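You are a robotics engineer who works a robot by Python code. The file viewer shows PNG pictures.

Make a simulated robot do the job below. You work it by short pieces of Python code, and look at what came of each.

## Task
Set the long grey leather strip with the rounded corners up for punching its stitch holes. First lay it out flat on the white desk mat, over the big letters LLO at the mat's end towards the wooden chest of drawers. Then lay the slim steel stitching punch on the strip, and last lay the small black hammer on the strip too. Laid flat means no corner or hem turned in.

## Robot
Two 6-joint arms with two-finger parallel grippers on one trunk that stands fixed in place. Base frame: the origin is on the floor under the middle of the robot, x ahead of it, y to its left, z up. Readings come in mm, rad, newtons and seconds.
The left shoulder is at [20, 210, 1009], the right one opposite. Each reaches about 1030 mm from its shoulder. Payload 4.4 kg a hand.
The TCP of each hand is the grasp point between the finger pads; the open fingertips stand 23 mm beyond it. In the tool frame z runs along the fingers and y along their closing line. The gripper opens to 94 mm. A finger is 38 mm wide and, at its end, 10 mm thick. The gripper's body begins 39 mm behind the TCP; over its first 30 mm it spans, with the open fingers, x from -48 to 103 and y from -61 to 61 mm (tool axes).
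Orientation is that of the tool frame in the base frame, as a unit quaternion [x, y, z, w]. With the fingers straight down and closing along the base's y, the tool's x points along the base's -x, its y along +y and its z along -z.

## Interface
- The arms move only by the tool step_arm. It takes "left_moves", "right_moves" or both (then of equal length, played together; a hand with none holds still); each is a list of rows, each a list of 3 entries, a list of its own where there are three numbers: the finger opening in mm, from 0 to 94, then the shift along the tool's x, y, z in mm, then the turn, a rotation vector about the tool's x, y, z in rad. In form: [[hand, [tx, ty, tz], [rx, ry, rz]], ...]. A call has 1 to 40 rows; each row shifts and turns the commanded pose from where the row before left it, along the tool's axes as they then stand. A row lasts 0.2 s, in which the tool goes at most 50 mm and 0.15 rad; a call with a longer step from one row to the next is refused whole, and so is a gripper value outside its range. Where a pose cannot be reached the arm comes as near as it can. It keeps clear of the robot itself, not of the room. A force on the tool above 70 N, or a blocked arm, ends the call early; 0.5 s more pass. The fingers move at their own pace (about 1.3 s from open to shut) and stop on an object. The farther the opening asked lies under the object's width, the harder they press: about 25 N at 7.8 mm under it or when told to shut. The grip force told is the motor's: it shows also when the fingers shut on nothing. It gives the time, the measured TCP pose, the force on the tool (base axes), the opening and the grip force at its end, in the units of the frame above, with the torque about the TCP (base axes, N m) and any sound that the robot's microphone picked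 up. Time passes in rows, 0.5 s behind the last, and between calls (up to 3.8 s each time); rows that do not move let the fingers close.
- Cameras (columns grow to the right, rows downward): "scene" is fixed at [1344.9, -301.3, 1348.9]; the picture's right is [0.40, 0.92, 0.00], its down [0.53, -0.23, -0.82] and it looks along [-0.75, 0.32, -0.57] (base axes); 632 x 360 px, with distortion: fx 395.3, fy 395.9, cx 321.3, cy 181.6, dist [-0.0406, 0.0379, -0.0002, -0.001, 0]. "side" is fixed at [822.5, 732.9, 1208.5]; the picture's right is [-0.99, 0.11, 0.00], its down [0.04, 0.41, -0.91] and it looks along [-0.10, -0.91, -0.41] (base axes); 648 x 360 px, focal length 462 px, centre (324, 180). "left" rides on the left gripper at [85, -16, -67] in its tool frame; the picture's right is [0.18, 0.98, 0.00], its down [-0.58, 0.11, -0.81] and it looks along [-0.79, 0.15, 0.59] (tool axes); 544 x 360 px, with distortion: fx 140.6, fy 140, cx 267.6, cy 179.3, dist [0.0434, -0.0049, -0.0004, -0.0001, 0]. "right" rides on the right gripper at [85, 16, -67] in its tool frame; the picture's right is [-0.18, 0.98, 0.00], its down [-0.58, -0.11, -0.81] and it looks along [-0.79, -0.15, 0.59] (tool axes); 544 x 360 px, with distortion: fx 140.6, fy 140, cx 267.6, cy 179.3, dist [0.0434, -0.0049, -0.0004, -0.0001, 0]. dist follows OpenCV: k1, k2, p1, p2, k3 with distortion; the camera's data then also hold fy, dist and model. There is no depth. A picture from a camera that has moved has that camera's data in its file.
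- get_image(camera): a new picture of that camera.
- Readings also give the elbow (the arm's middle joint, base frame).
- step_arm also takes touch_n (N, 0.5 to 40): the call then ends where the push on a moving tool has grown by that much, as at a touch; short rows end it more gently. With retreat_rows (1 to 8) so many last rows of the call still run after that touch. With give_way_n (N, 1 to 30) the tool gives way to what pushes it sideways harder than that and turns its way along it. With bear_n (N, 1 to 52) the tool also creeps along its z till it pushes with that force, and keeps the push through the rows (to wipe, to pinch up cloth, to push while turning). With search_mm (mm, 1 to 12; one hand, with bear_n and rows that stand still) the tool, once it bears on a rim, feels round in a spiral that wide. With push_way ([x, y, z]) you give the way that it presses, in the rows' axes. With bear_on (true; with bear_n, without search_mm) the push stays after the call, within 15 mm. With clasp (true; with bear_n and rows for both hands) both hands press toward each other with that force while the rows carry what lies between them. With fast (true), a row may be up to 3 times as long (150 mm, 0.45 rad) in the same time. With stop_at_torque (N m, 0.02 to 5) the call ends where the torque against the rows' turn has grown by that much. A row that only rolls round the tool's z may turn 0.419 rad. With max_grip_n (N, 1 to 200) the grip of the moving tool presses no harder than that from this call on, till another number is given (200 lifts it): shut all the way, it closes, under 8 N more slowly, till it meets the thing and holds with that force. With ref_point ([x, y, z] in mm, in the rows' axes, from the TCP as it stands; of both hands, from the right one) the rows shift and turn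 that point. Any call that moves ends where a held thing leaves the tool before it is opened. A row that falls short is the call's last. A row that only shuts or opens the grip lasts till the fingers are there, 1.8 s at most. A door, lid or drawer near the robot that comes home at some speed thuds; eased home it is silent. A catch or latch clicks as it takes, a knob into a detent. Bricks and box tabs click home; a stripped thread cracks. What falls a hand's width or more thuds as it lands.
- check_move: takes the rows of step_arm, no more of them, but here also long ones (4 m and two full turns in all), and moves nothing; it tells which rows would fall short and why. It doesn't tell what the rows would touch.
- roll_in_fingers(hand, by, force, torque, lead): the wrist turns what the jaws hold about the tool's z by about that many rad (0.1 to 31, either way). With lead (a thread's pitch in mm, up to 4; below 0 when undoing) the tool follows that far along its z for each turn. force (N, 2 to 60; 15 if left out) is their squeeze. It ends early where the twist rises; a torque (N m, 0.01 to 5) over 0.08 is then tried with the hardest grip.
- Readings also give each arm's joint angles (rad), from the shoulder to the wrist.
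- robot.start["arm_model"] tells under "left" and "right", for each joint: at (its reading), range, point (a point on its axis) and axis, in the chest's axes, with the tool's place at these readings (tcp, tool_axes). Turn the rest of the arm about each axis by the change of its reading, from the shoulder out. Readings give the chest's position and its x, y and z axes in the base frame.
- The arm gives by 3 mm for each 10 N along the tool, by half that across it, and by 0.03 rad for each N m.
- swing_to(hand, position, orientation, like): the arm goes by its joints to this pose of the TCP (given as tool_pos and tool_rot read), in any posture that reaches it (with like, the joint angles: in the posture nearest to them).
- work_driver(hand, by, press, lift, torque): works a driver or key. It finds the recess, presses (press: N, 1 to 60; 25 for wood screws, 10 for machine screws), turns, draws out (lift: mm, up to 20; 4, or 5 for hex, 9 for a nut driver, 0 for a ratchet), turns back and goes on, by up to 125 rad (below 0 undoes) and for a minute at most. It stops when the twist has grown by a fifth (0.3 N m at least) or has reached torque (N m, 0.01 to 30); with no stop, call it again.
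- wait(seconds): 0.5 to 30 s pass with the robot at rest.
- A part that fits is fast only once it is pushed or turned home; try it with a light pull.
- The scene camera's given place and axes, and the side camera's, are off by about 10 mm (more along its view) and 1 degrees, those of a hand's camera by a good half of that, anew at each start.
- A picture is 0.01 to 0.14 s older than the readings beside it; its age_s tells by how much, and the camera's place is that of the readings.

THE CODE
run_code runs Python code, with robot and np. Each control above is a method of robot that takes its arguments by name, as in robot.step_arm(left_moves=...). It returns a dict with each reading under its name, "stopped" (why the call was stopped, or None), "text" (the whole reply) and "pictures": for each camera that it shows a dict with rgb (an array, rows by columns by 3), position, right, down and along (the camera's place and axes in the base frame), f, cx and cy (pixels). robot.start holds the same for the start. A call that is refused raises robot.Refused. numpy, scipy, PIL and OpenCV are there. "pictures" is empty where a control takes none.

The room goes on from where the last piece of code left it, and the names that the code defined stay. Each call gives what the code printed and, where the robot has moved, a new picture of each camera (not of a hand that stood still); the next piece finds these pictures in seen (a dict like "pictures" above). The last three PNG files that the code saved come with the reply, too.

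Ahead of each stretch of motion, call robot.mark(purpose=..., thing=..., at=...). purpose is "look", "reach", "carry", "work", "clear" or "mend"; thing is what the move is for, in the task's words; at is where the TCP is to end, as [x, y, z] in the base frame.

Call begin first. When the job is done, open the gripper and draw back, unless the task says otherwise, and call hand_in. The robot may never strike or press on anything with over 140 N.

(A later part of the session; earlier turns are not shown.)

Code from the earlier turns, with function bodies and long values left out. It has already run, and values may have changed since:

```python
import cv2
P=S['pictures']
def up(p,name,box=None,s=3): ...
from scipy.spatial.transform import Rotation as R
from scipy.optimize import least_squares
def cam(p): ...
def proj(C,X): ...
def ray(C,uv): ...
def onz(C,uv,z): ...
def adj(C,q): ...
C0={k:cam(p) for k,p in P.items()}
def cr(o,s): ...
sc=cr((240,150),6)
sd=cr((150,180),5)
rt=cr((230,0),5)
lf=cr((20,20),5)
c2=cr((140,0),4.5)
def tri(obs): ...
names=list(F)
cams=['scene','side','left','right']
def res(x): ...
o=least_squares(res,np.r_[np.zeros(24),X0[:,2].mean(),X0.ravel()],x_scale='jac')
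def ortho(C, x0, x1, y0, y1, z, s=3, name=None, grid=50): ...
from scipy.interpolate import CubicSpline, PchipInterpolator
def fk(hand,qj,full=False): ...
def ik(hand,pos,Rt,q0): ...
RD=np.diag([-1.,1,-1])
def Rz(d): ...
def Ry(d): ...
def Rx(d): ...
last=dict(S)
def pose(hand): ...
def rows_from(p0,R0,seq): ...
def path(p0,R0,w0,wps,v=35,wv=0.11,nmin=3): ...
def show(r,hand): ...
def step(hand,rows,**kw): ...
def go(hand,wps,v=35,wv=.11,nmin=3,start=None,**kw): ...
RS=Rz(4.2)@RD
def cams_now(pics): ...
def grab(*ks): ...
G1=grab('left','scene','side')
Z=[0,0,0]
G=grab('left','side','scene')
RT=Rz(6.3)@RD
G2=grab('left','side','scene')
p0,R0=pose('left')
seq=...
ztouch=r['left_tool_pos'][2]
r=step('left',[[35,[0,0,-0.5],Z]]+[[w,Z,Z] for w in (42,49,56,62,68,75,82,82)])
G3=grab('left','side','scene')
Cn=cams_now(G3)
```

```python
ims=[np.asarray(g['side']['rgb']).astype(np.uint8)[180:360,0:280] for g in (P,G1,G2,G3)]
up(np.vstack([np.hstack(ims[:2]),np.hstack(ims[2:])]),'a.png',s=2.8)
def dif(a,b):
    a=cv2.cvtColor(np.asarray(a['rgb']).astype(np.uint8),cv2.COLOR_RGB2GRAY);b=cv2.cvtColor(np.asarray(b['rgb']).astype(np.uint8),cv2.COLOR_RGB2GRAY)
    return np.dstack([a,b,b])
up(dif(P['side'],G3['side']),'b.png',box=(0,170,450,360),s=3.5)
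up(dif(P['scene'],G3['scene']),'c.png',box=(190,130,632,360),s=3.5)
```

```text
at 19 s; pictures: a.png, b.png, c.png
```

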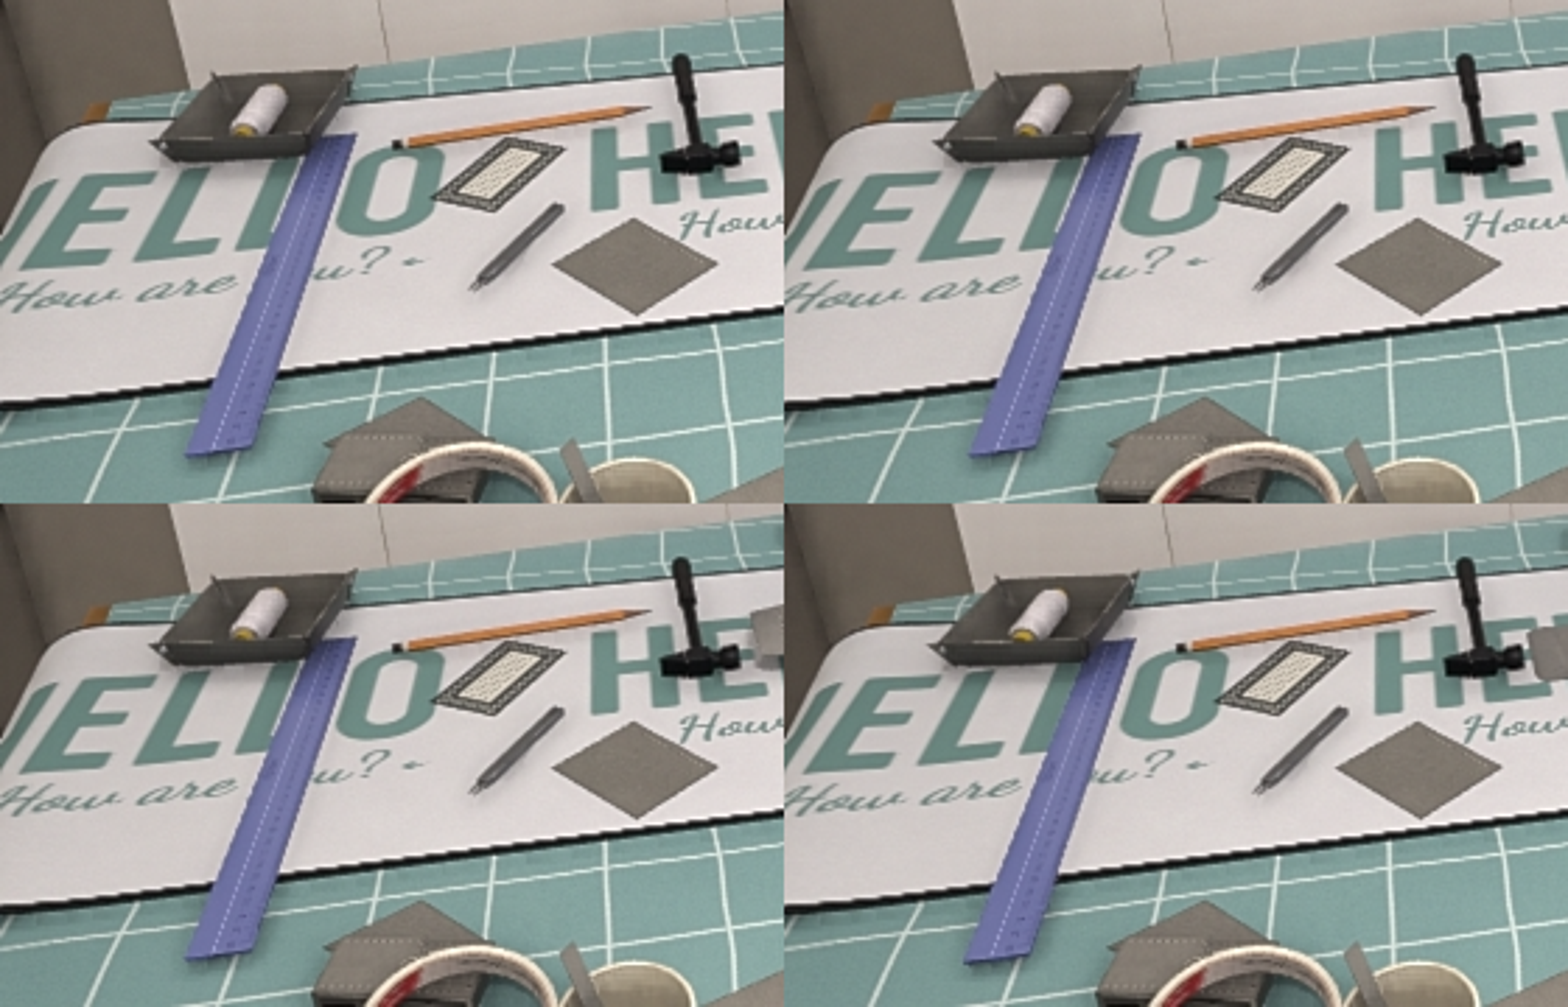

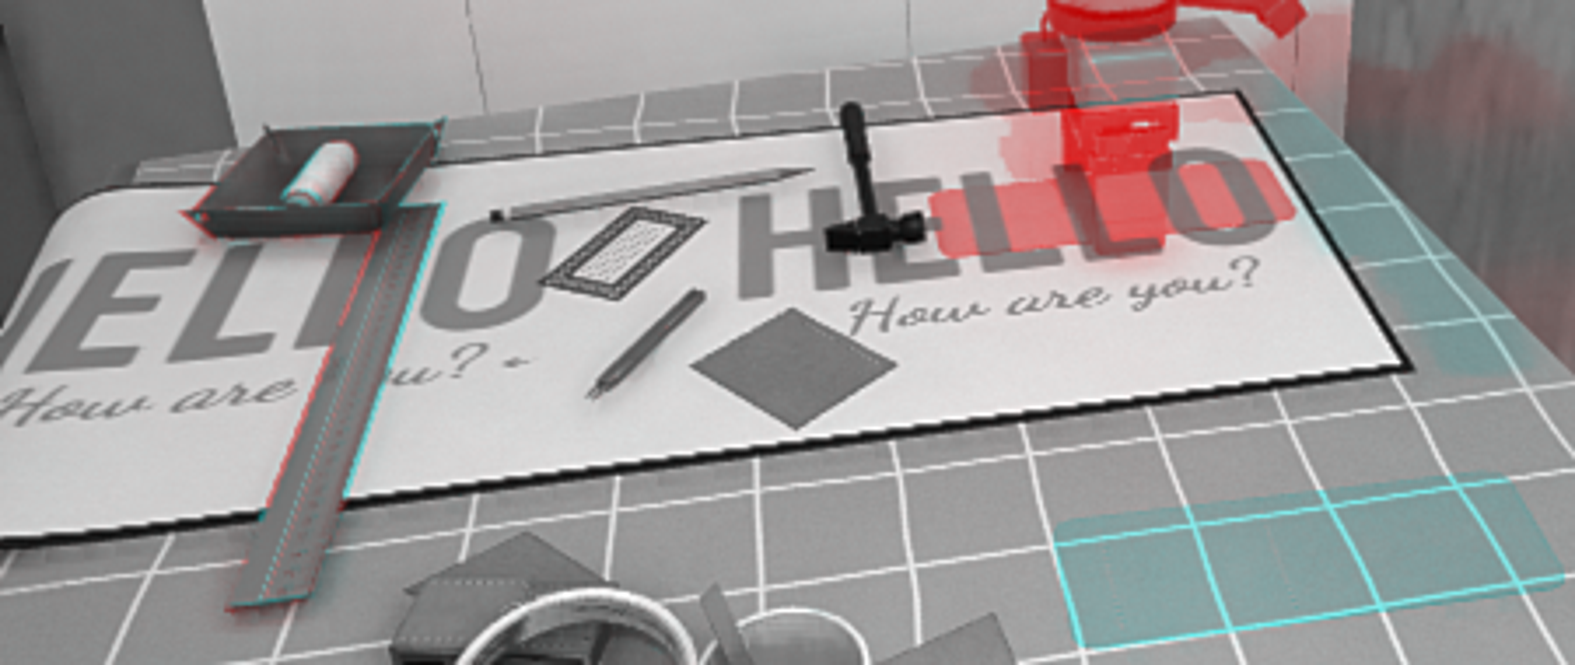

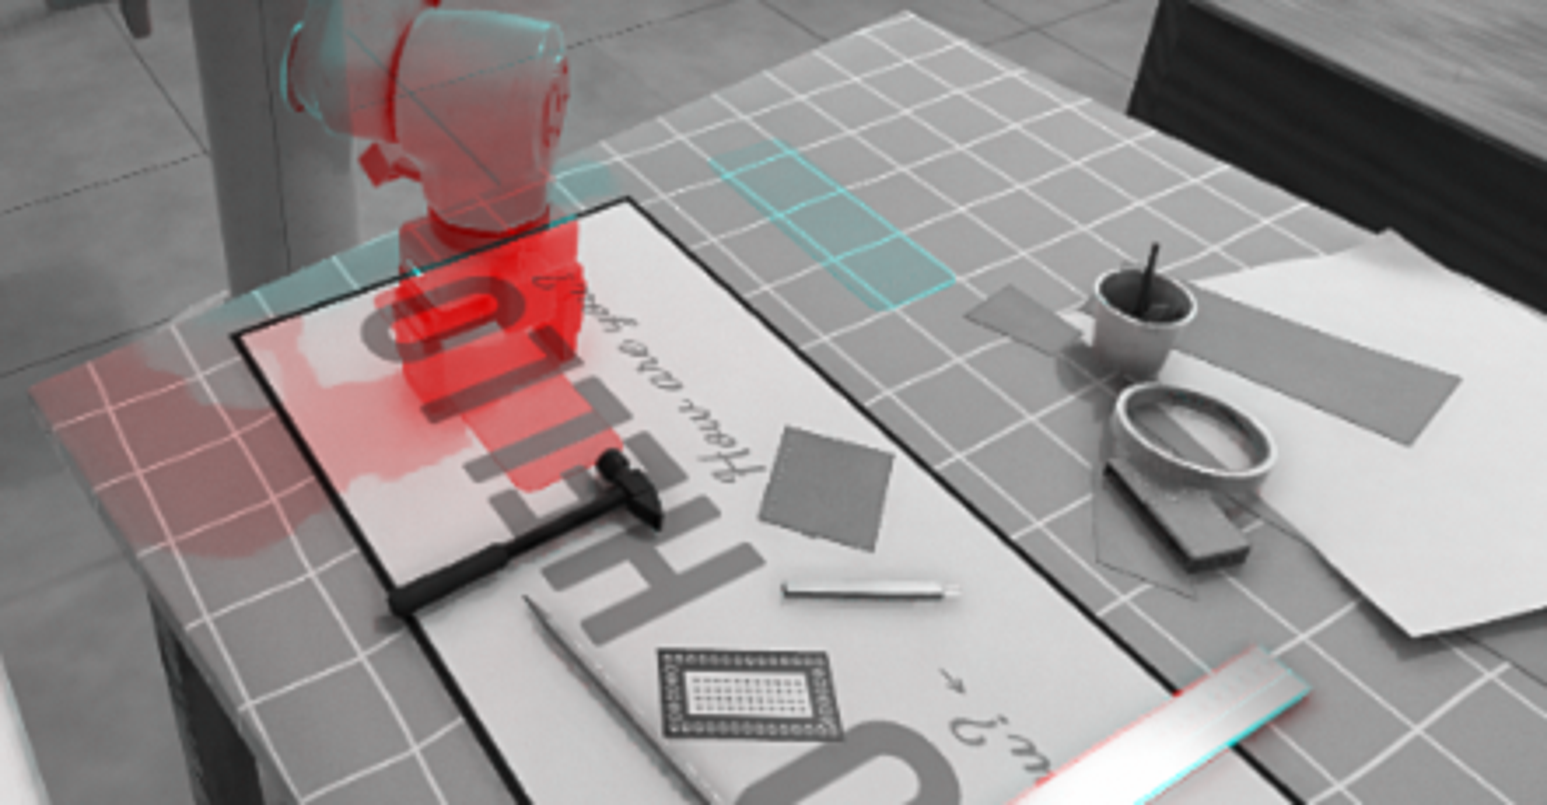

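```python
ZM=753.0
def res2(x): return np.r_[res(x),(x[24]-ZM)/0.4]
o=least_squares(res2,o.x,x_scale='jac'); q=o.x[:24].reshape(4,6); XF=dict(zip(names,o.x[25:].reshape(-1,3)))
CQ={k:q[i] for i,k in enumerate(cams)}; C1={k:adj(C0[k],CQ[k]) for k in cams}
print(o.cost,q.round(3)); print({n:XF[n].round(1) for n in ['Q1','Q2','Q3','Q4','H1','S1','S3']})
OB={}
for n,obs in dict(butt=dict(scene=sc(1043,892),side=sd(250,371),right=rt(727,803)),tip=dict(scene=sc(1345,891),side=sd(93,517),right=rt(849,826),left=lf(978,751)),
   hend=dict(scene=sc(370,918),side=sd(463,103),left=lf(523,606),right=rt(420,770)),hhead=dict(scene=sc(790,722),side=sd(497,283),right=rt(722,708)),hface=dict(scene=sc(742,668),side=sd(570,273),right=rt(730,678)),hpeen=dict(scene=sc(831,778),side=sd(430,292))).items():
    OB[n]=tri([(C1[k],uv) for k,uv in obs.items()]); print(n,OB[n].round(1))
# the small box on the gripper's -x side
def onx(C,uv,x):
    v=ray(C,uv); return C['c']+v*(x-C['c'][0])/v[0]
for uv in [(193,452),(279,441),(215,535),(297,521)]: print((onx(C1['scene'],c2(*uv),663.5+48)-[663.5,-273,1011]).round(1))
def RP(h,th,rho=180,roll=0): return Rz(h)@Rx(roll)@Ry(-th)@RD@Rz(rho)
CORN=np.array([-19,0,23.])
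ax=OB['tip']-OB['butt']; ax[2]=0; print(np.linalg.norm(ax),np.degrees(np.arctan2(ax[1],ax[0]))); ax/=np.linalg.norm(ax)
SHL=np.array([20.5,209.2,1008.2])
for s in (25,35,45):
  for th in (56,58,60):
    Pp=OB['butt']+s*ax; Pp[2]=ZM
    print(s,th,[(h,round(np.linalg.norm(Pp-RP(h,th)@CORN-177*RP(h,th)[:,2]-SHL),1)) for h in (10,15,20,25)])
for sg in (1,-1):
    qq=np.array(last['left_joint angles']); Pp=OB['butt']+33*ax; Pp[2]=ZM; pe=Pp-RP(15,58)@CORN
    for t in np.linspace(0,1,13):
        qq,e=ik('left',np.array([752,-52,850])*(1-t)+pe*t,RP(6.3+8.7*t,58*t,sg*180*t),qq)
    print(sg,qq.round(2),e)
    pe2=np.array([720,-35,755])-RP(6.3,58)@CORN
    for t in np.linspace(0,1,7):
        qq,e=ik('left',pe*(1-t)+pe2*t,RP(15-8.7*t,58),qq); print('   ',qq.round(2),round(e,2))
```

```text
28.340173137119404 [[-2.4410e+00  3.3810e+00  1.1725e+01 -2.0000e-03  2.6000e-02 -3.0000e-03]
 [ 3.3720e+00 -2.7800e-01 -4.1800e-01 -1.0000e-03  8.0000e-03  4.0000e-03]
 [-3.1300e-01  2.5000e+00  7.1200e-01 -2.0000e-03  7.0000e-03  6.0000e-03]
 [ 6.2020e+00 -6.6000e-01  5.1010e+00 -3.0000e-03  4.0000e-03  4.0000e-03]]
{'Q1': array([866.4,  87.5, 754.3]), 'Q2': array([910.7, 132.2, 753.4]), 'Q3': array([965.3,  78.6, 754.2]), 'Q4': array([921. ,  34.2, 755. ]), 'H1': array([948.7,  23. , 752.9]), 'S1': array([601.9, 187.8, 751.1]), 'S3': array([794.6, 272. , 750.2])}
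butt [968.7  19.2 755.9]
tip [1005.5  101.9  756.6]
hend [ 901.9 -172.4  761.5]
hhead [882.3 -20.2 762.2]
hface [857.4 -25.1 764. ]
hpeen [907.6 -19.9 760.5]
[ 48.  -14.1  80.4]
[48.  15.6 79.2]
[ 48.  -13.   48.1]
[48.  16.3 47.8]
90.49674850180946 66.00716912349675
25 56 [(10, np.float64(838.4)), (15, np.float64(844.3)), (20, np.float64(851.5)), (25, np.float64(859.7))]
25 58 [(10, np.float64(835.3)), (15, np.float64(841.4)), (20, np.float64(848.8)), (25, np.float64(857.3))]
25 60 [(10, np.float64(832.5)), (15, np.float64(838.8)), (20, np.float64(846.4)), (25, np.float64(855.1))]
35 56 [(10, np.float64(840.2)), (15, np.float64(846.1)), (20, np.float64(853.1)), (25, np.float64(861.2))]
35 58 [(10, np.float64(837.1)), (15, np.float64(843.1)), (20, np.float64(850.4)), (25, np.float64(858.7))]
35 60 [(10, np.float64(834.3)), (15, np.float64(840.4)), (20, np.float64(847.9)), (25, np.float64(856.5))]
45 56 [(10, np.float64(842.2)), (15, np.float64(847.9)), (20, np.float64(854.8)), (25, np.float64(862.8))]
45 58 [(10, np.float64(839.1)), (15, np.float64(844.9)), (20, np.float64(852.0)), (25, np.float64(860.3))]
45 60 [(10, np.float64(836.2)), (15, np.float64(842.2)), (20, np.float64(849.5)), (25, np.float64(858.0))]
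1 [-0.15  1.56  0.    0.72 -1.89  0.56 -1.3 ] 5.342559215326651e-13
    [-0.15  1.56  0.    0.72 -1.89  0.56 -1.3 ] 0.0
    [-0.15  1.42  0.    1.05 -2.17  0.63 -0.99] 0.0
    [-0.16  1.34  0.    1.27 -2.31  0.7  -0.82] 0.0
    [-0.18  1.28  0.    1.44 -2.4   0.77 -0.7 ] 0.0
    [-0.2   1.23  0.    1.59 -2.46  0.84 -0.61] 0.0
    [-0.22  1.2   0.    1.72 -2.51  0.91 -0.54] 0.0
    [-0.25  1.17  0.    1.84 -2.54  0.98 -0.48] 0.0
-1 [-0.13  1.78  0.    0.03 -0.09  0.3   3.  ] 105.30390409835046
    [-0.13  1.78  0.    0.03 -0.09  0.3   3.  ] 105.3
    [-0.15  1.78  0.    0.03 -0.1   0.38  3.  ] 117.52
    [-0.18  1.78  0.    0.03 -0.11  0.49  3.  ] 138.78
    [-0.2   1.77  0.    0.03 -0.13  0.63  3.  ] 164.46
    [-0.24  1.76  0.    0.03 -0.14  0.79  3.  ] 191.68
    [-0.27  1.76  0.    0.03 -0.16  0.94  3.  ] 219.06
    [-0.31  1.76  0.    0.03 -0.18  1.07  3.  ] 246.03
at 19 s; pictures: none, as the robot has not moved
```

```python
def hull(w):
    pts=[]
    for sx in(-19,19):
        for sy in(-1,1): pts+= [[sx,sy*(w/2+10),23],[sx,sy*w/2,23]]
    for x,ys,zs in[(-48,(-16,16),(-47,-81)),(-26,(-61,61),(-39,-85)),(26,(-61,61),(-39,-85)),(110,(-40,40),(-62,-100))]:
        for y in ys:
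            for z in zs: pts.append([x,y,z])
    return np.array(pts,float)
def sm(t): t=np.clip(t,0,1); return t*t*(3-2*t)
def ramp(n,k=3):
    wt=np.ones(n); a=(np.arange(k)+.7)/(k+.7); wt[:k]=a; wt[-k:]=a[::-1]; return np.cumsum(wt)/wt.sum()
p0,R0=pose('left')
PP=OB['butt']+35*ax; PP[2]=ZM
RPU=RP(15,60); pg=PP-RPU@CORN
ph=pg+np.array([-12,-3,38])
robot.mark(purpose="reach",thing="slim steel stitching punch",at=[float(v) for v in pg])
seq=[(p0+[0,0,6],R0,82),(p0+[0,0,22],R0,82),(p0+[0,0,42],R0,82)]
pi=PchipInterpolator([0,.15,.55,1],[p0+[0,0,50],p0+[22,12,72],[880,5,850],ph])
for t in ramp(26):
    seq.append((pi(t),RP(6.6+8.4*t,60*t,180*t),50))
rows=rows_from(p0,R0,seq)
print(max(np.linalg.norm(r_[1]) for r_ in rows),max(np.linalg.norm(r_[2]) for r_ in rows))
qq=np.array(last['left_joint angles'])
ok=True
for p,Rt,w in seq:
    qq,e=ik('left',p,Rt,qq); d=np.linalg.norm(p-177*Rt[:,2]-SHL); ok&=d<843
    print(p.round(),qq.round(2),round(e,1),round(d),round((hull(w)@Rt.T+p)[:,2].min()))
print(robot.check_move(left_moves=rows)['text'])
```

```text
19.999999999999993 0.14210768371225976
[752. -52. 782.] [-0.39  1.29  0.    1.1  -0.41  0.93  0.78] 0.0 779 759
[752. -52. 798.] [-0.4   1.27  0.    1.1  -0.4   0.95  0.78] 0.0 778 775
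[752. -52. 818.] [-0.4   1.25  0.    1.1  -0.39  0.97  0.77] 0.0 778 795
[753. -52. 828.] [-0.41  1.23  0.    1.11 -0.4   0.97  0.75] 0.0 777 805
[756. -50. 832.] [-0.41  1.22  0.    1.12 -0.42  0.96  0.7 ] 0.0 775 808
[760. -48. 838.] [-0.41  1.21  0.    1.14 -0.45  0.93  0.62] 0.0 773 813
[767. -44. 845.] [-0.41  1.2   0.    1.16 -0.49  0.89  0.52] 0.0 771 819
[774. -41. 848.] [-0.4   1.19  0.    1.18 -0.54  0.85  0.42] 0.0 770 820
[783. -36. 849.] [-0.39  1.19  0.    1.19 -0.6   0.82  0.33] 0.0 770 819
[794. -32. 849.] [-0.39  1.19  0.    1.19 -0.66  0.78  0.23] 0.0 771 817
[805. -27. 849.] [-0.38  1.19  0.    1.19 -0.72  0.75  0.13] 0.0 774 816
[818. -21. 850.] [-0.36  1.2   0.    1.18 -0.78  0.73  0.03] 0.0 777 815
[831. -16. 850.] [-0.35  1.21  0.    1.16 -0.84  0.7  -0.06] 0.0 781 813
[844. -11. 850.] [-0.34  1.22  0.    1.15 -0.91  0.68 -0.16] 0.0 786 813
[857.  -5. 850.] [-0.33  1.23  0.    1.13 -0.97  0.66 -0.25] 0.0 790 812
[868.  -0. 850.] [-0.31  1.25  0.    1.12 -1.05  0.64 -0.33] 0.0 794 813
[879.   4. 850.] [-0.3   1.26  0.    1.11 -1.13  0.62 -0.41] 0.0 797 811
[888.   9. 850.] [-0.29  1.26  0.    1.11 -1.22  0.61 -0.48] 0.0 799 808
[897.  13. 849.] [-0.28  1.28  0.    1.1  -1.31  0.59 -0.54] 0.0 801 806
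[906.  17. 847.] [-0.26  1.29  0.    1.09 -1.4   0.58 -0.61] 0.0 803 803
[915.  21. 844.] [-0.25  1.3   0.    1.07 -1.5   0.57 -0.67] 0.0 806 801
[923.  26. 841.] [-0.23  1.32  0.    1.06 -1.59  0.57 -0.73] 0.0 808 798
[931.  29. 838.] [-0.22  1.34  0.    1.04 -1.68  0.57 -0.8 ] 0.0 811 796
[938.  33. 834.] [-0.2   1.36  0.    1.01 -1.77  0.57 -0.87] 0.0 814 794
[945.  37. 830.] [-0.19  1.38  0.    0.98 -1.85  0.58 -0.94] 0.0 817 793
[952.  41. 825.] [-0.17  1.41  0.    0.95 -1.93  0.59 -1.02] 0.0 820 792
[957.  43. 822.] [-0.16  1.42  0.    0.92 -1.99  0.6  -1.08] 0.0 822 791
[960.  45. 820.] [-0.16  1.44  0.    0.91 -2.02  0.6  -1.12] 0.0 824 791
[961.  46. 819.] [-0.16  1.44  0.    0.9  -2.03  0.6  -1.14] 0.0 824 791
every row is in reach
at 19 s; pictures: scene, side
```

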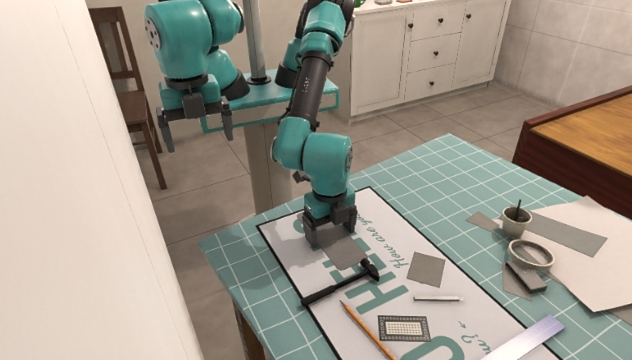

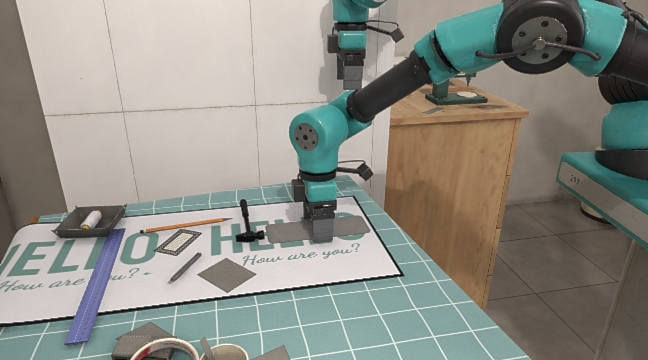

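```python
r=step('left',rows)
print(R.from_matrix(RPU).as_quat(),ph)
G4=grab('left','side','scene'); Cn=cams_now(G4); up(G4['left'],'a.png',box=(130,20,420,220),s=5); up(dif(P['side'],G4['side']),'b.png',box=(0,170,450,360),s=3.5); ortho(Cn['left'],900,1080,-40,160,756.5,6,'c.png',grid=20);
```

```text
stopped None | pos [960.5, 43.3, 817.3] rot [0.859, 0.113, 0.495, -0.066] F [0.0, 0.1, 0.0] T [-0.01, -0.04, -0.01] w 51.3 g 0.2 q [-0.159, 1.45, 0.0, 0.888, -2.025, 0.602, -1.15]
[ 0.85861644  0.113039    0.49572243 -0.0652631 ] [960.89602117  45.51909019 818.95448267]
at 25 s; pictures: scene, left, side, a.png, b.png, c.png
```

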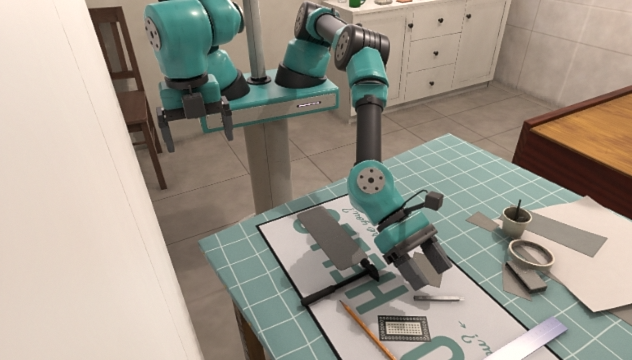

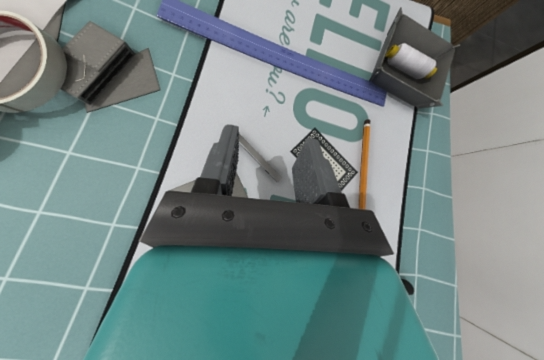

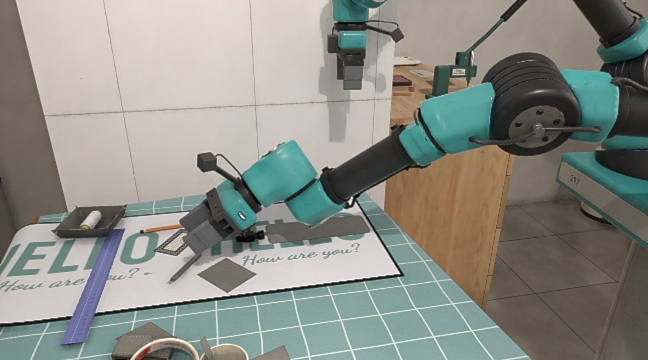

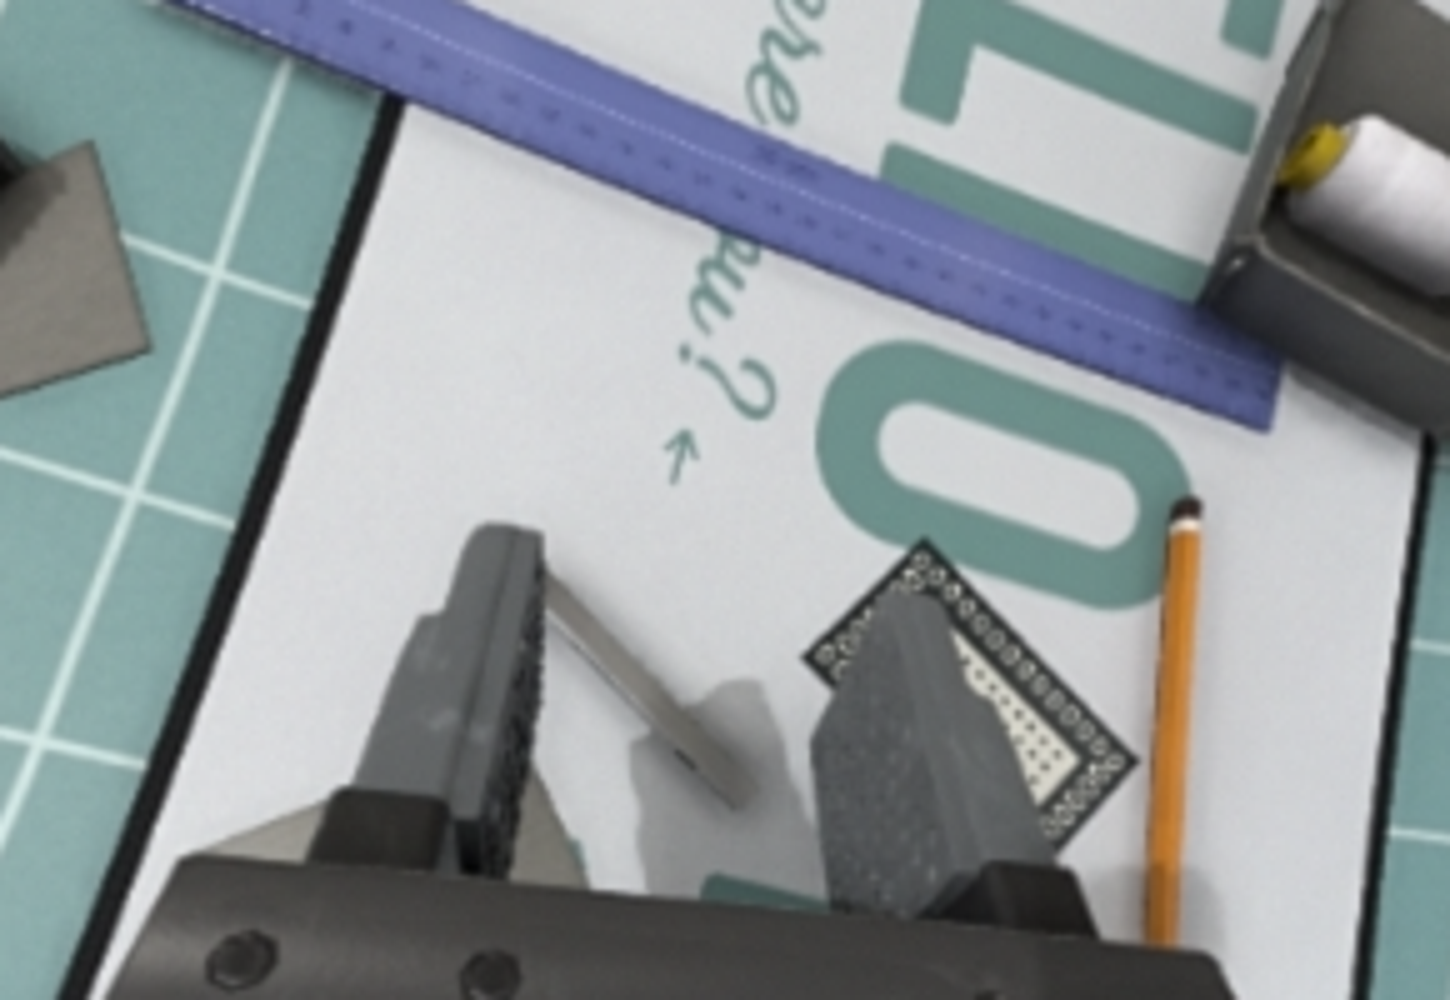

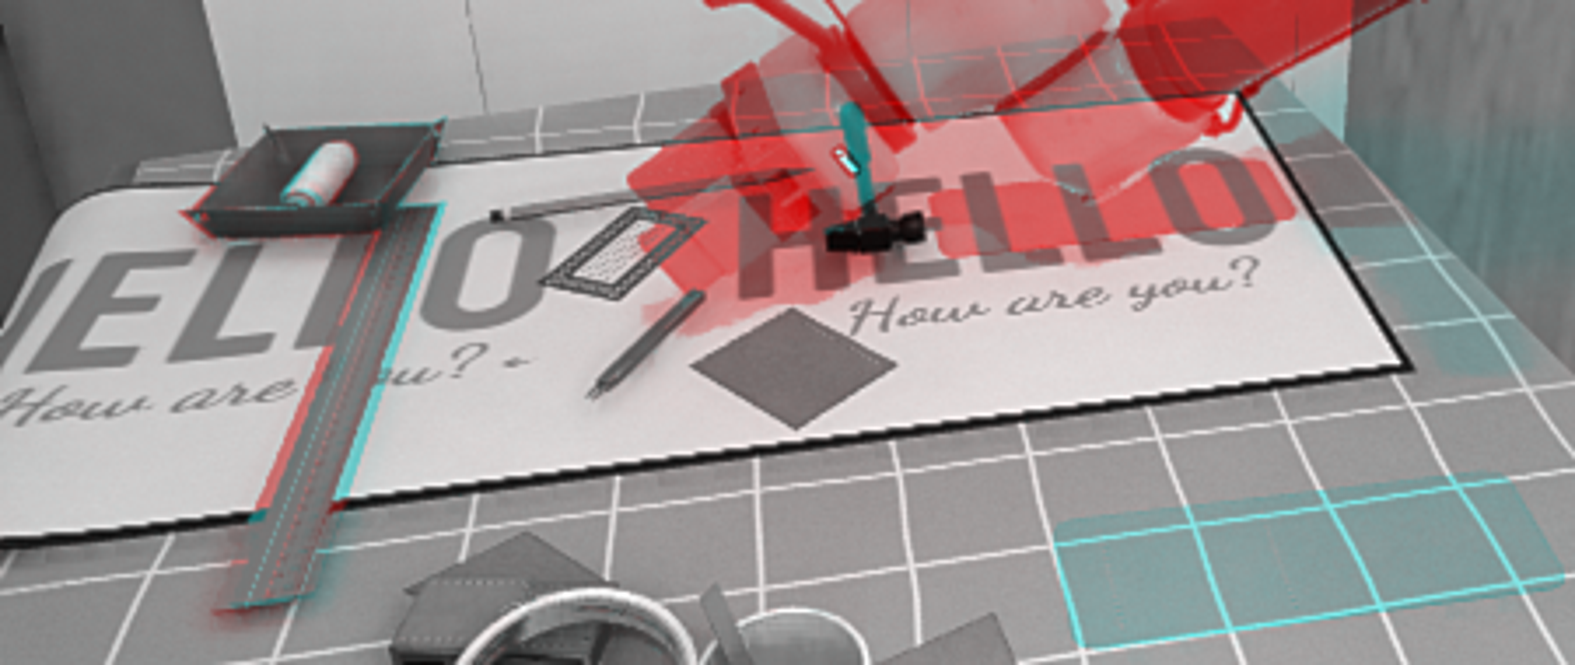

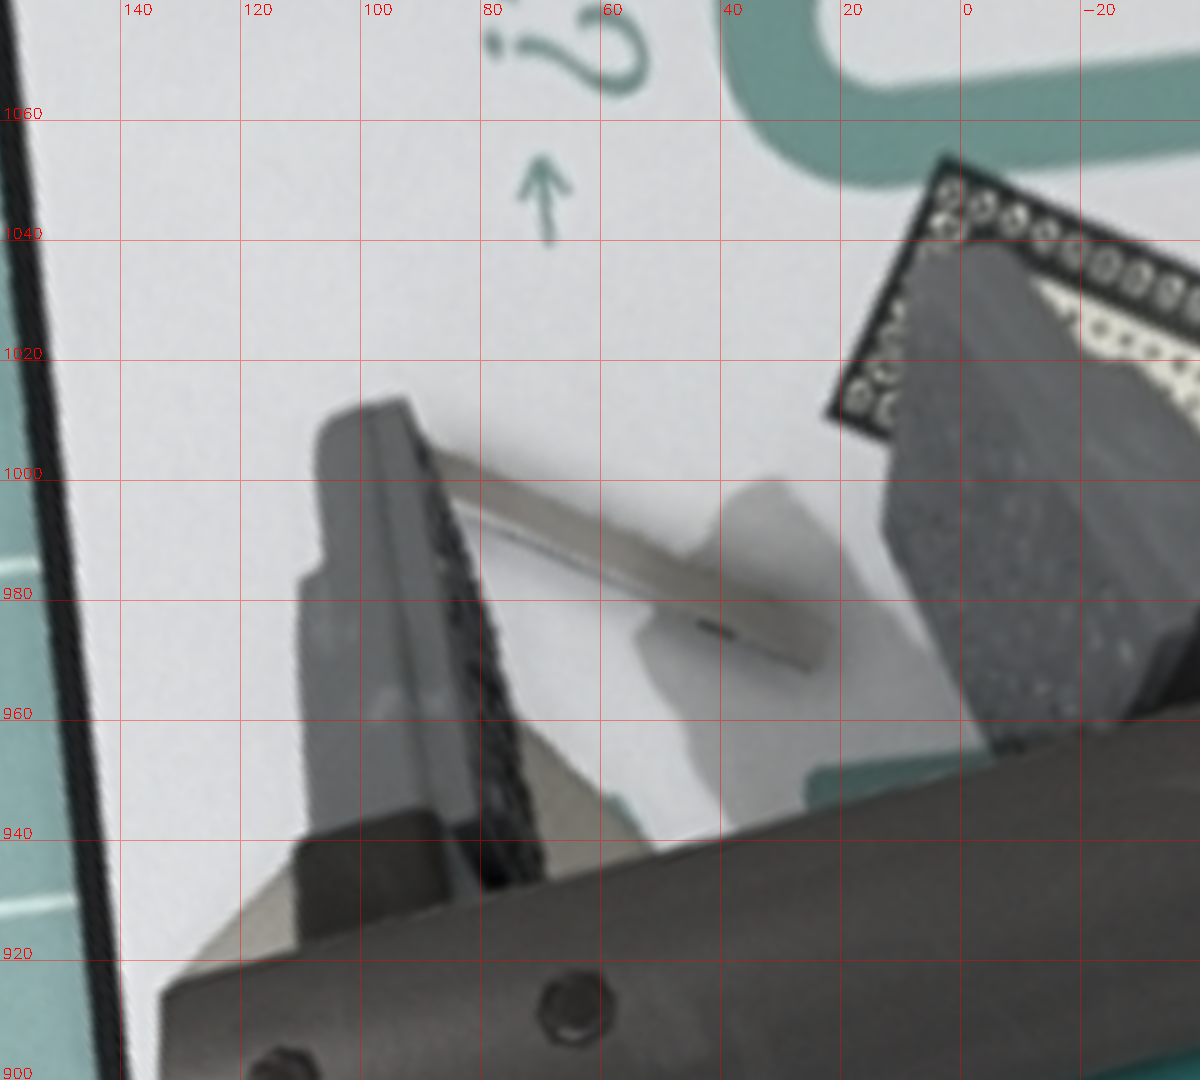

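```python
p0,R0=pose('left'); C=Cn['left']
for t in ([19,25.6,23],[-19,25.6,23],[19,-25.6,23],[-19,-25.6,23]):
    X=p0+R0@np.array(t); uv=proj(C,X)[0]; print(t,X.round(1),((uv-[130,20])*5).round(),onz(C,uv,756.5).round(1))
ortho(C,955,1025,5,105,758,12,'a.png',grid=10)
B0=np.array([972,22,ZM]); ax=np.array([np.cos(np.radians(66.3)),np.sin(np.radians(66.3)),0])
RPU=RP(13,61); hv=Rz(13)[:,0]
pg=B0+35*ax+3.5*hv-RPU@CORN
print(pg,np.linalg.norm(pg-177*RPU[:,2]-SHL))
print(robot.check_move(left_moves=rows_from(p0,R0,[(pg,RPU,51),(pg-[0,0,6],RPU,51),(pg-[-2,0,6],RPU,51),(pg-[-4,0,6],RPU,51)]))['text'])
```

```text
[19, 25.6, 23] [995.6  26.2 822.2] [879. 610.] [1030.6    7.7  756.5]
[-19, 25.6, 23] [977.2  21.3 789.3] [803. 761.] [985.8  13.1 756.5]
[19, -25.6, 23] [982.3  75.7 822.3] [547. 557.] [1008.7   89.3  756.5]
[-19, -25.6, 23] [963.9  70.8 789.4] [543. 728.] [969.3  74.7 756.5]
[978.85308805  52.38245735 780.7683957 ] 841.9384024255714
every row is in reach
at 25 s; pictures: scene, side, a.png
```

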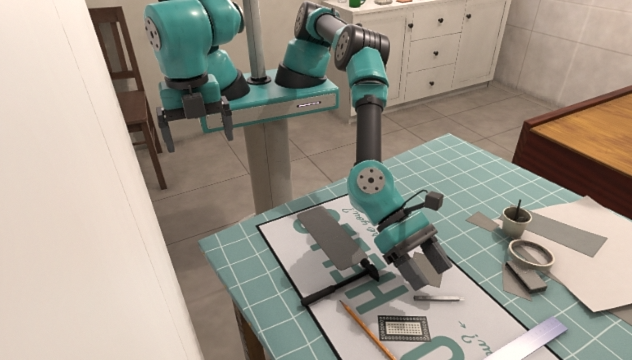

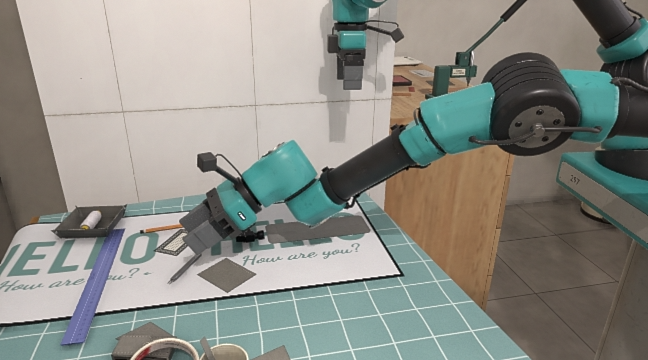

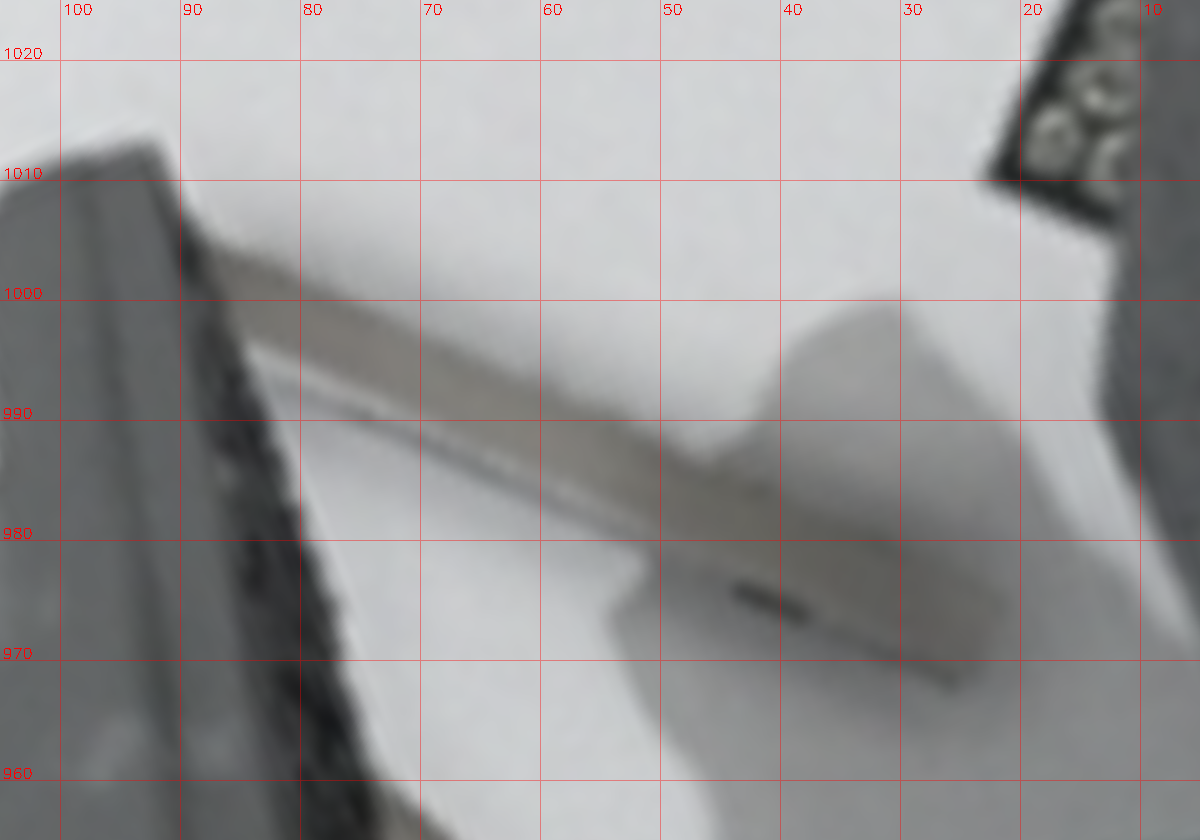

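```python
B0=np.array([969.5,21,ZM])
pg=B0+37*ax+3.5*hv-RPU@CORN
robot.mark(purpose="reach",thing="slim steel stitching punch",at=[float(v) for v in pg])
p0,R0=pose('left')
seq=path(p0,R0,51,[(pg+[-2,-1,17],RPU,51),(pg+[0,0,4],RPU,51)],v=6.5)+[(pg+[0,0,z],RPU,51) for z in (2.5,1,0,-1,-2,-3,-4)]
r=step('left',rows_from(p0,R0,seq),touch_n=3); print(pg)
G5=grab('left','side','scene'); Cn=cams_now(G5); up(G5['left'],'a.png',box=(170,70,380,210),s=7); up(G5['side'],'b.png',box=(130,200,300,310),s=8); up(G5['scene'],'c.png',box=(370,230,490,330),s=10)
```

```text
stopped stopped in row 16 (left hand): the force on the tool changed by as much as was asked; the commanded pose now lies on the row's line, as far along as the tool got | pos [976.9, 55.8, 780.5] rot [0.857, 0.095, 0.504, -0.054] F [-0.2, -0.6, 0.5] T [-0.01, -0.03, -0.01] w 51.3 g 0.1 q [-0.119, 1.557, 0.0, 0.73, -2.054, 0.525, -1.183]
[977.15698361  53.21378253 780.7683957 ]
at 29 s; pictures: scene, left, side, a.png, b.png, c.png
```

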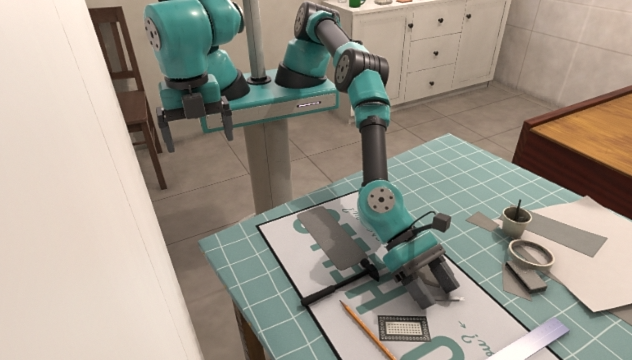

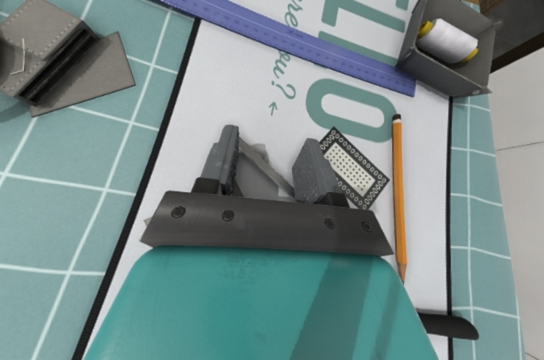

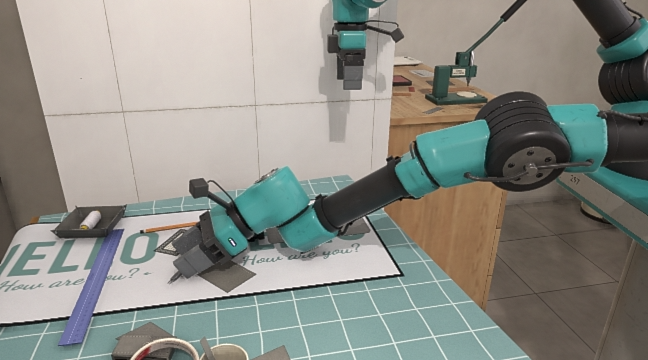

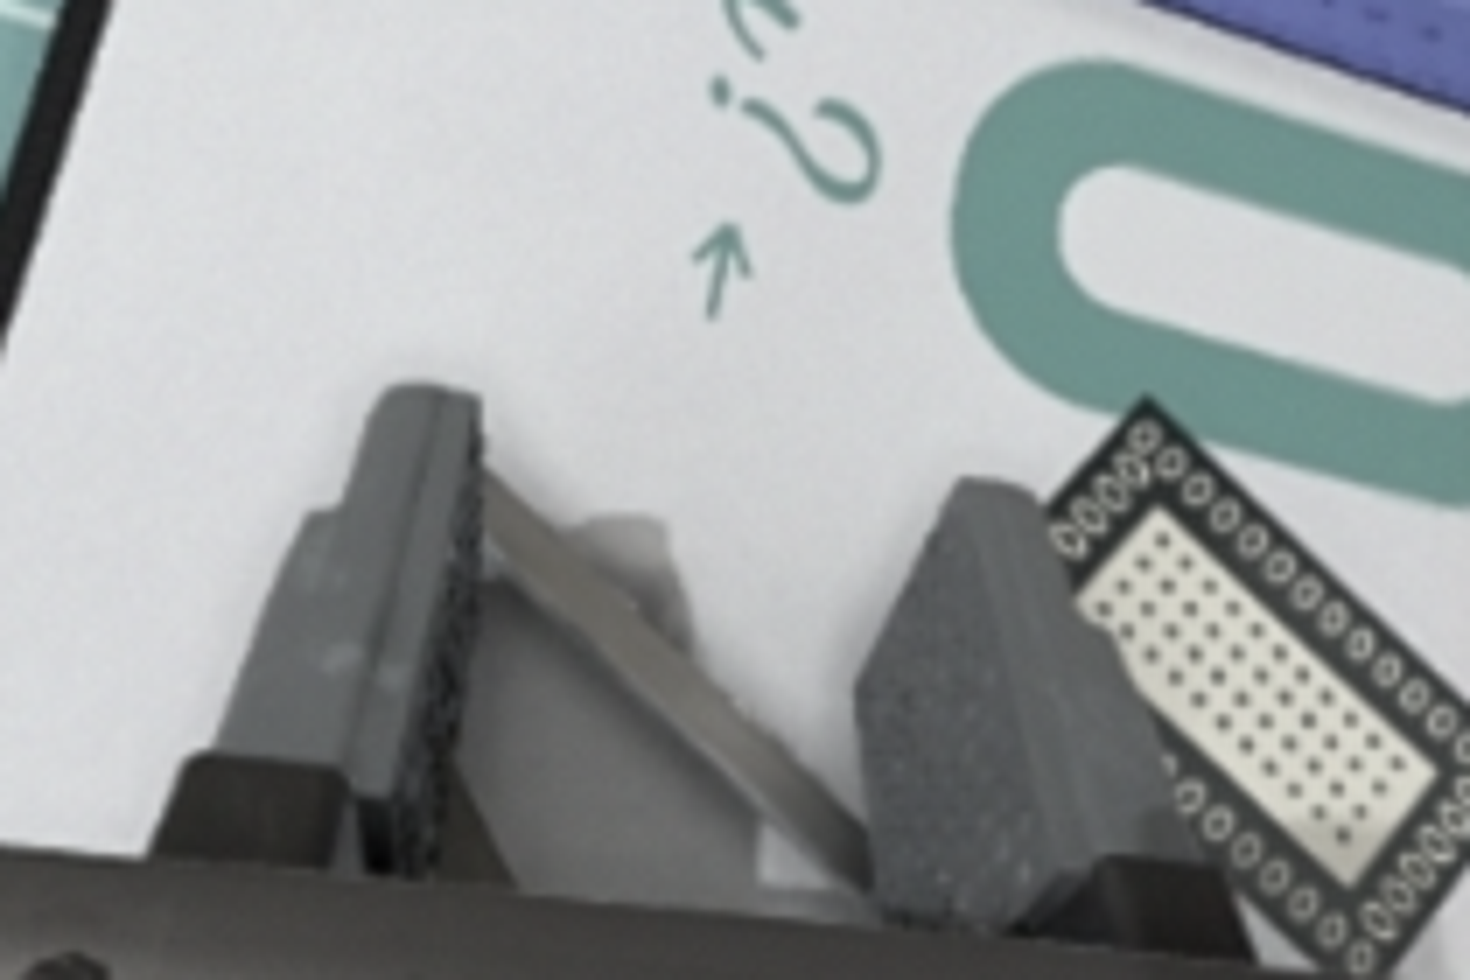

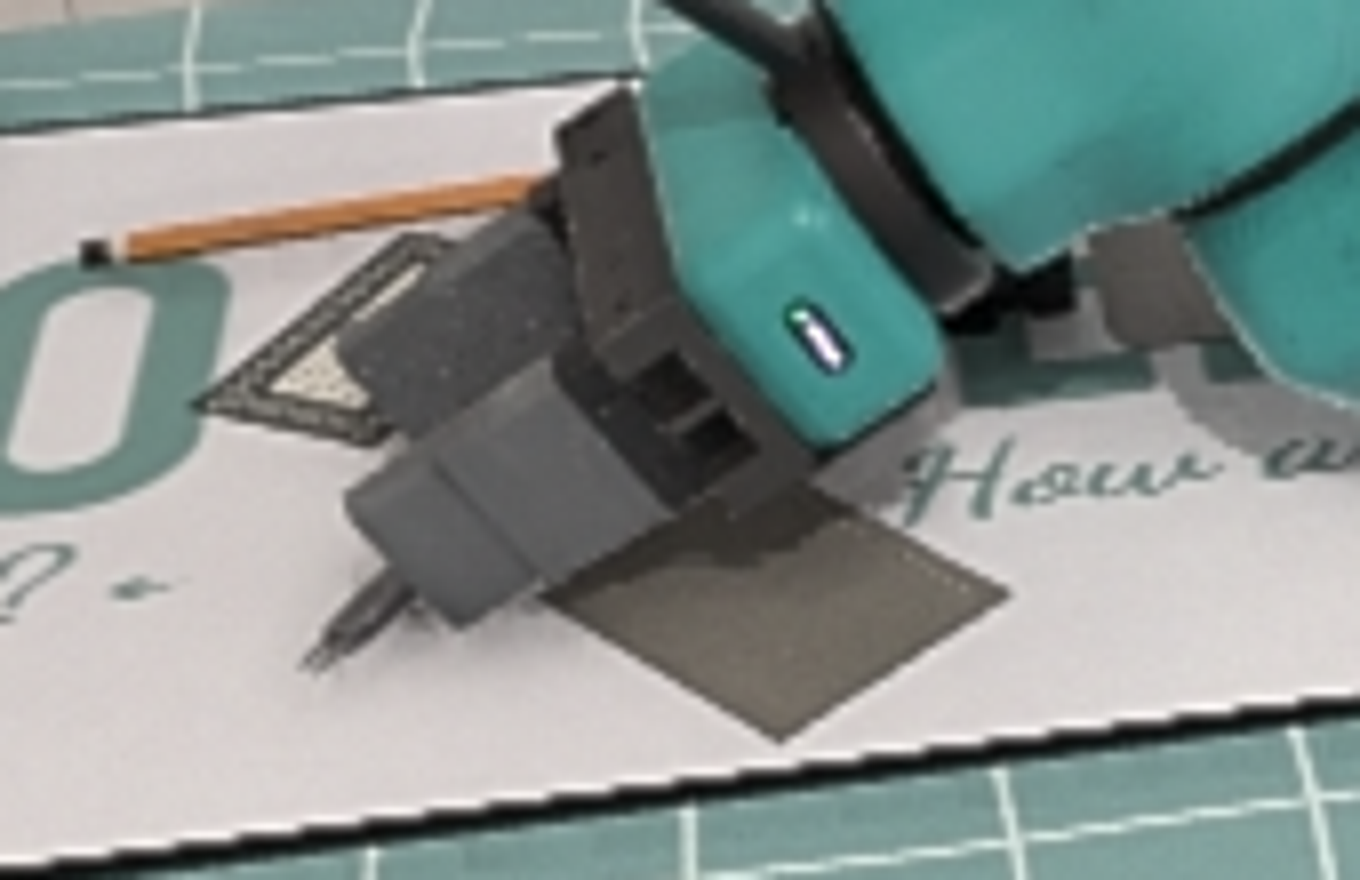

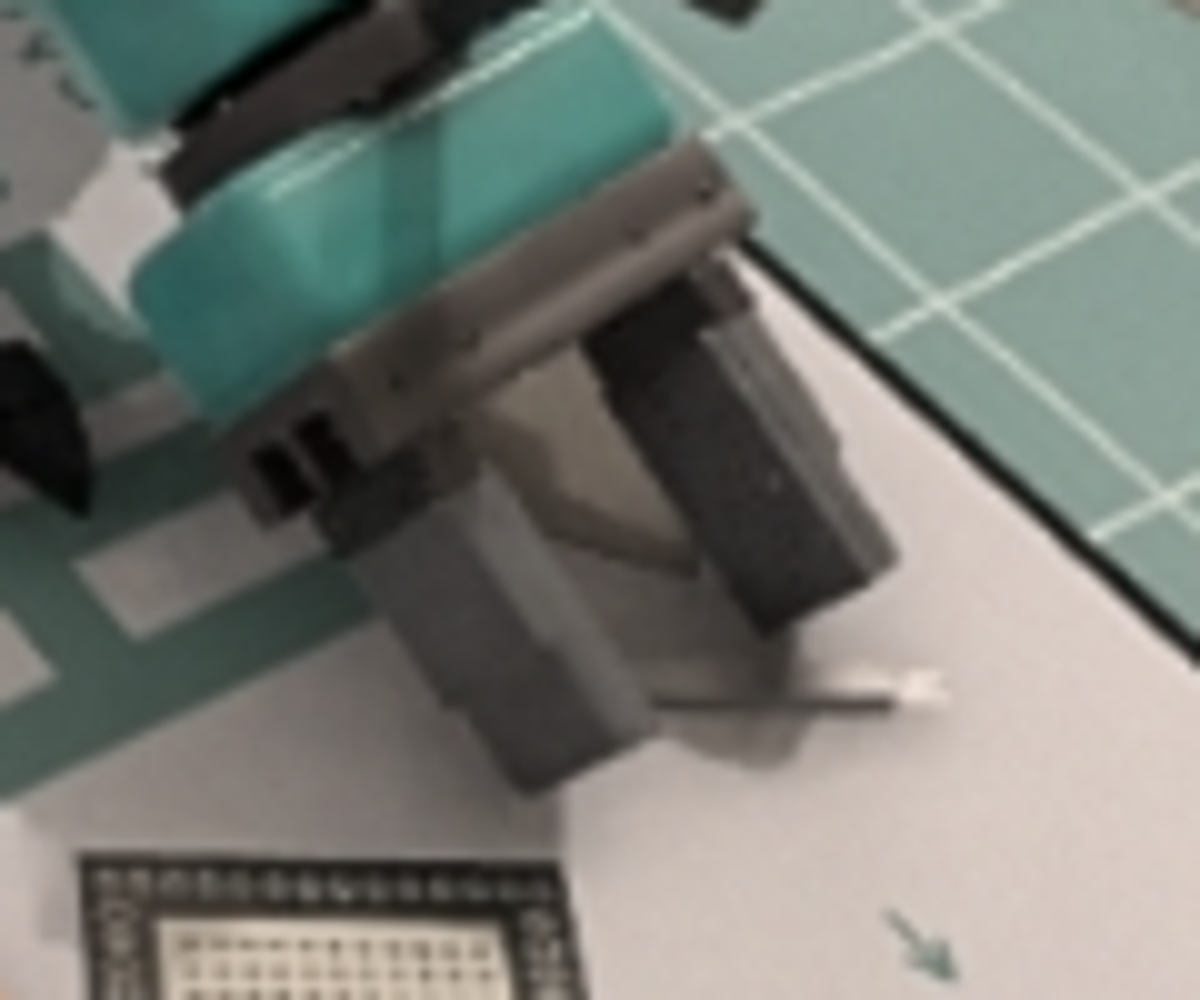

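```python
r=step('left',[[w,Z,Z] for w in (38,28,24,20,16,12,7,0,0)],max_grip_n=25)
G6=grab('left','side','scene'); Cn=cams_now(G6); up(G6['left'],'a.png',box=(170,70,380,210),s=7); up(G6['side'],'b.png',box=(130,200,300,310),s=8); up(G6['scene'],'c.png',box=(370,240,490,340),s=10)
```

```text
stopped None | pos [978.1, 54.2, 780.4] rot [0.856, 0.096, 0.504, -0.056] F [0.1, 0.0, 0.5] T [0.01, -0.03, -0.01] w 6.9 g 25.4 q [-0.119, 1.56, 0.0, 0.721, -2.047, 0.525, -1.192]
at 32 s; pictures: scene, left, side, a.png, b.png, c.png
```

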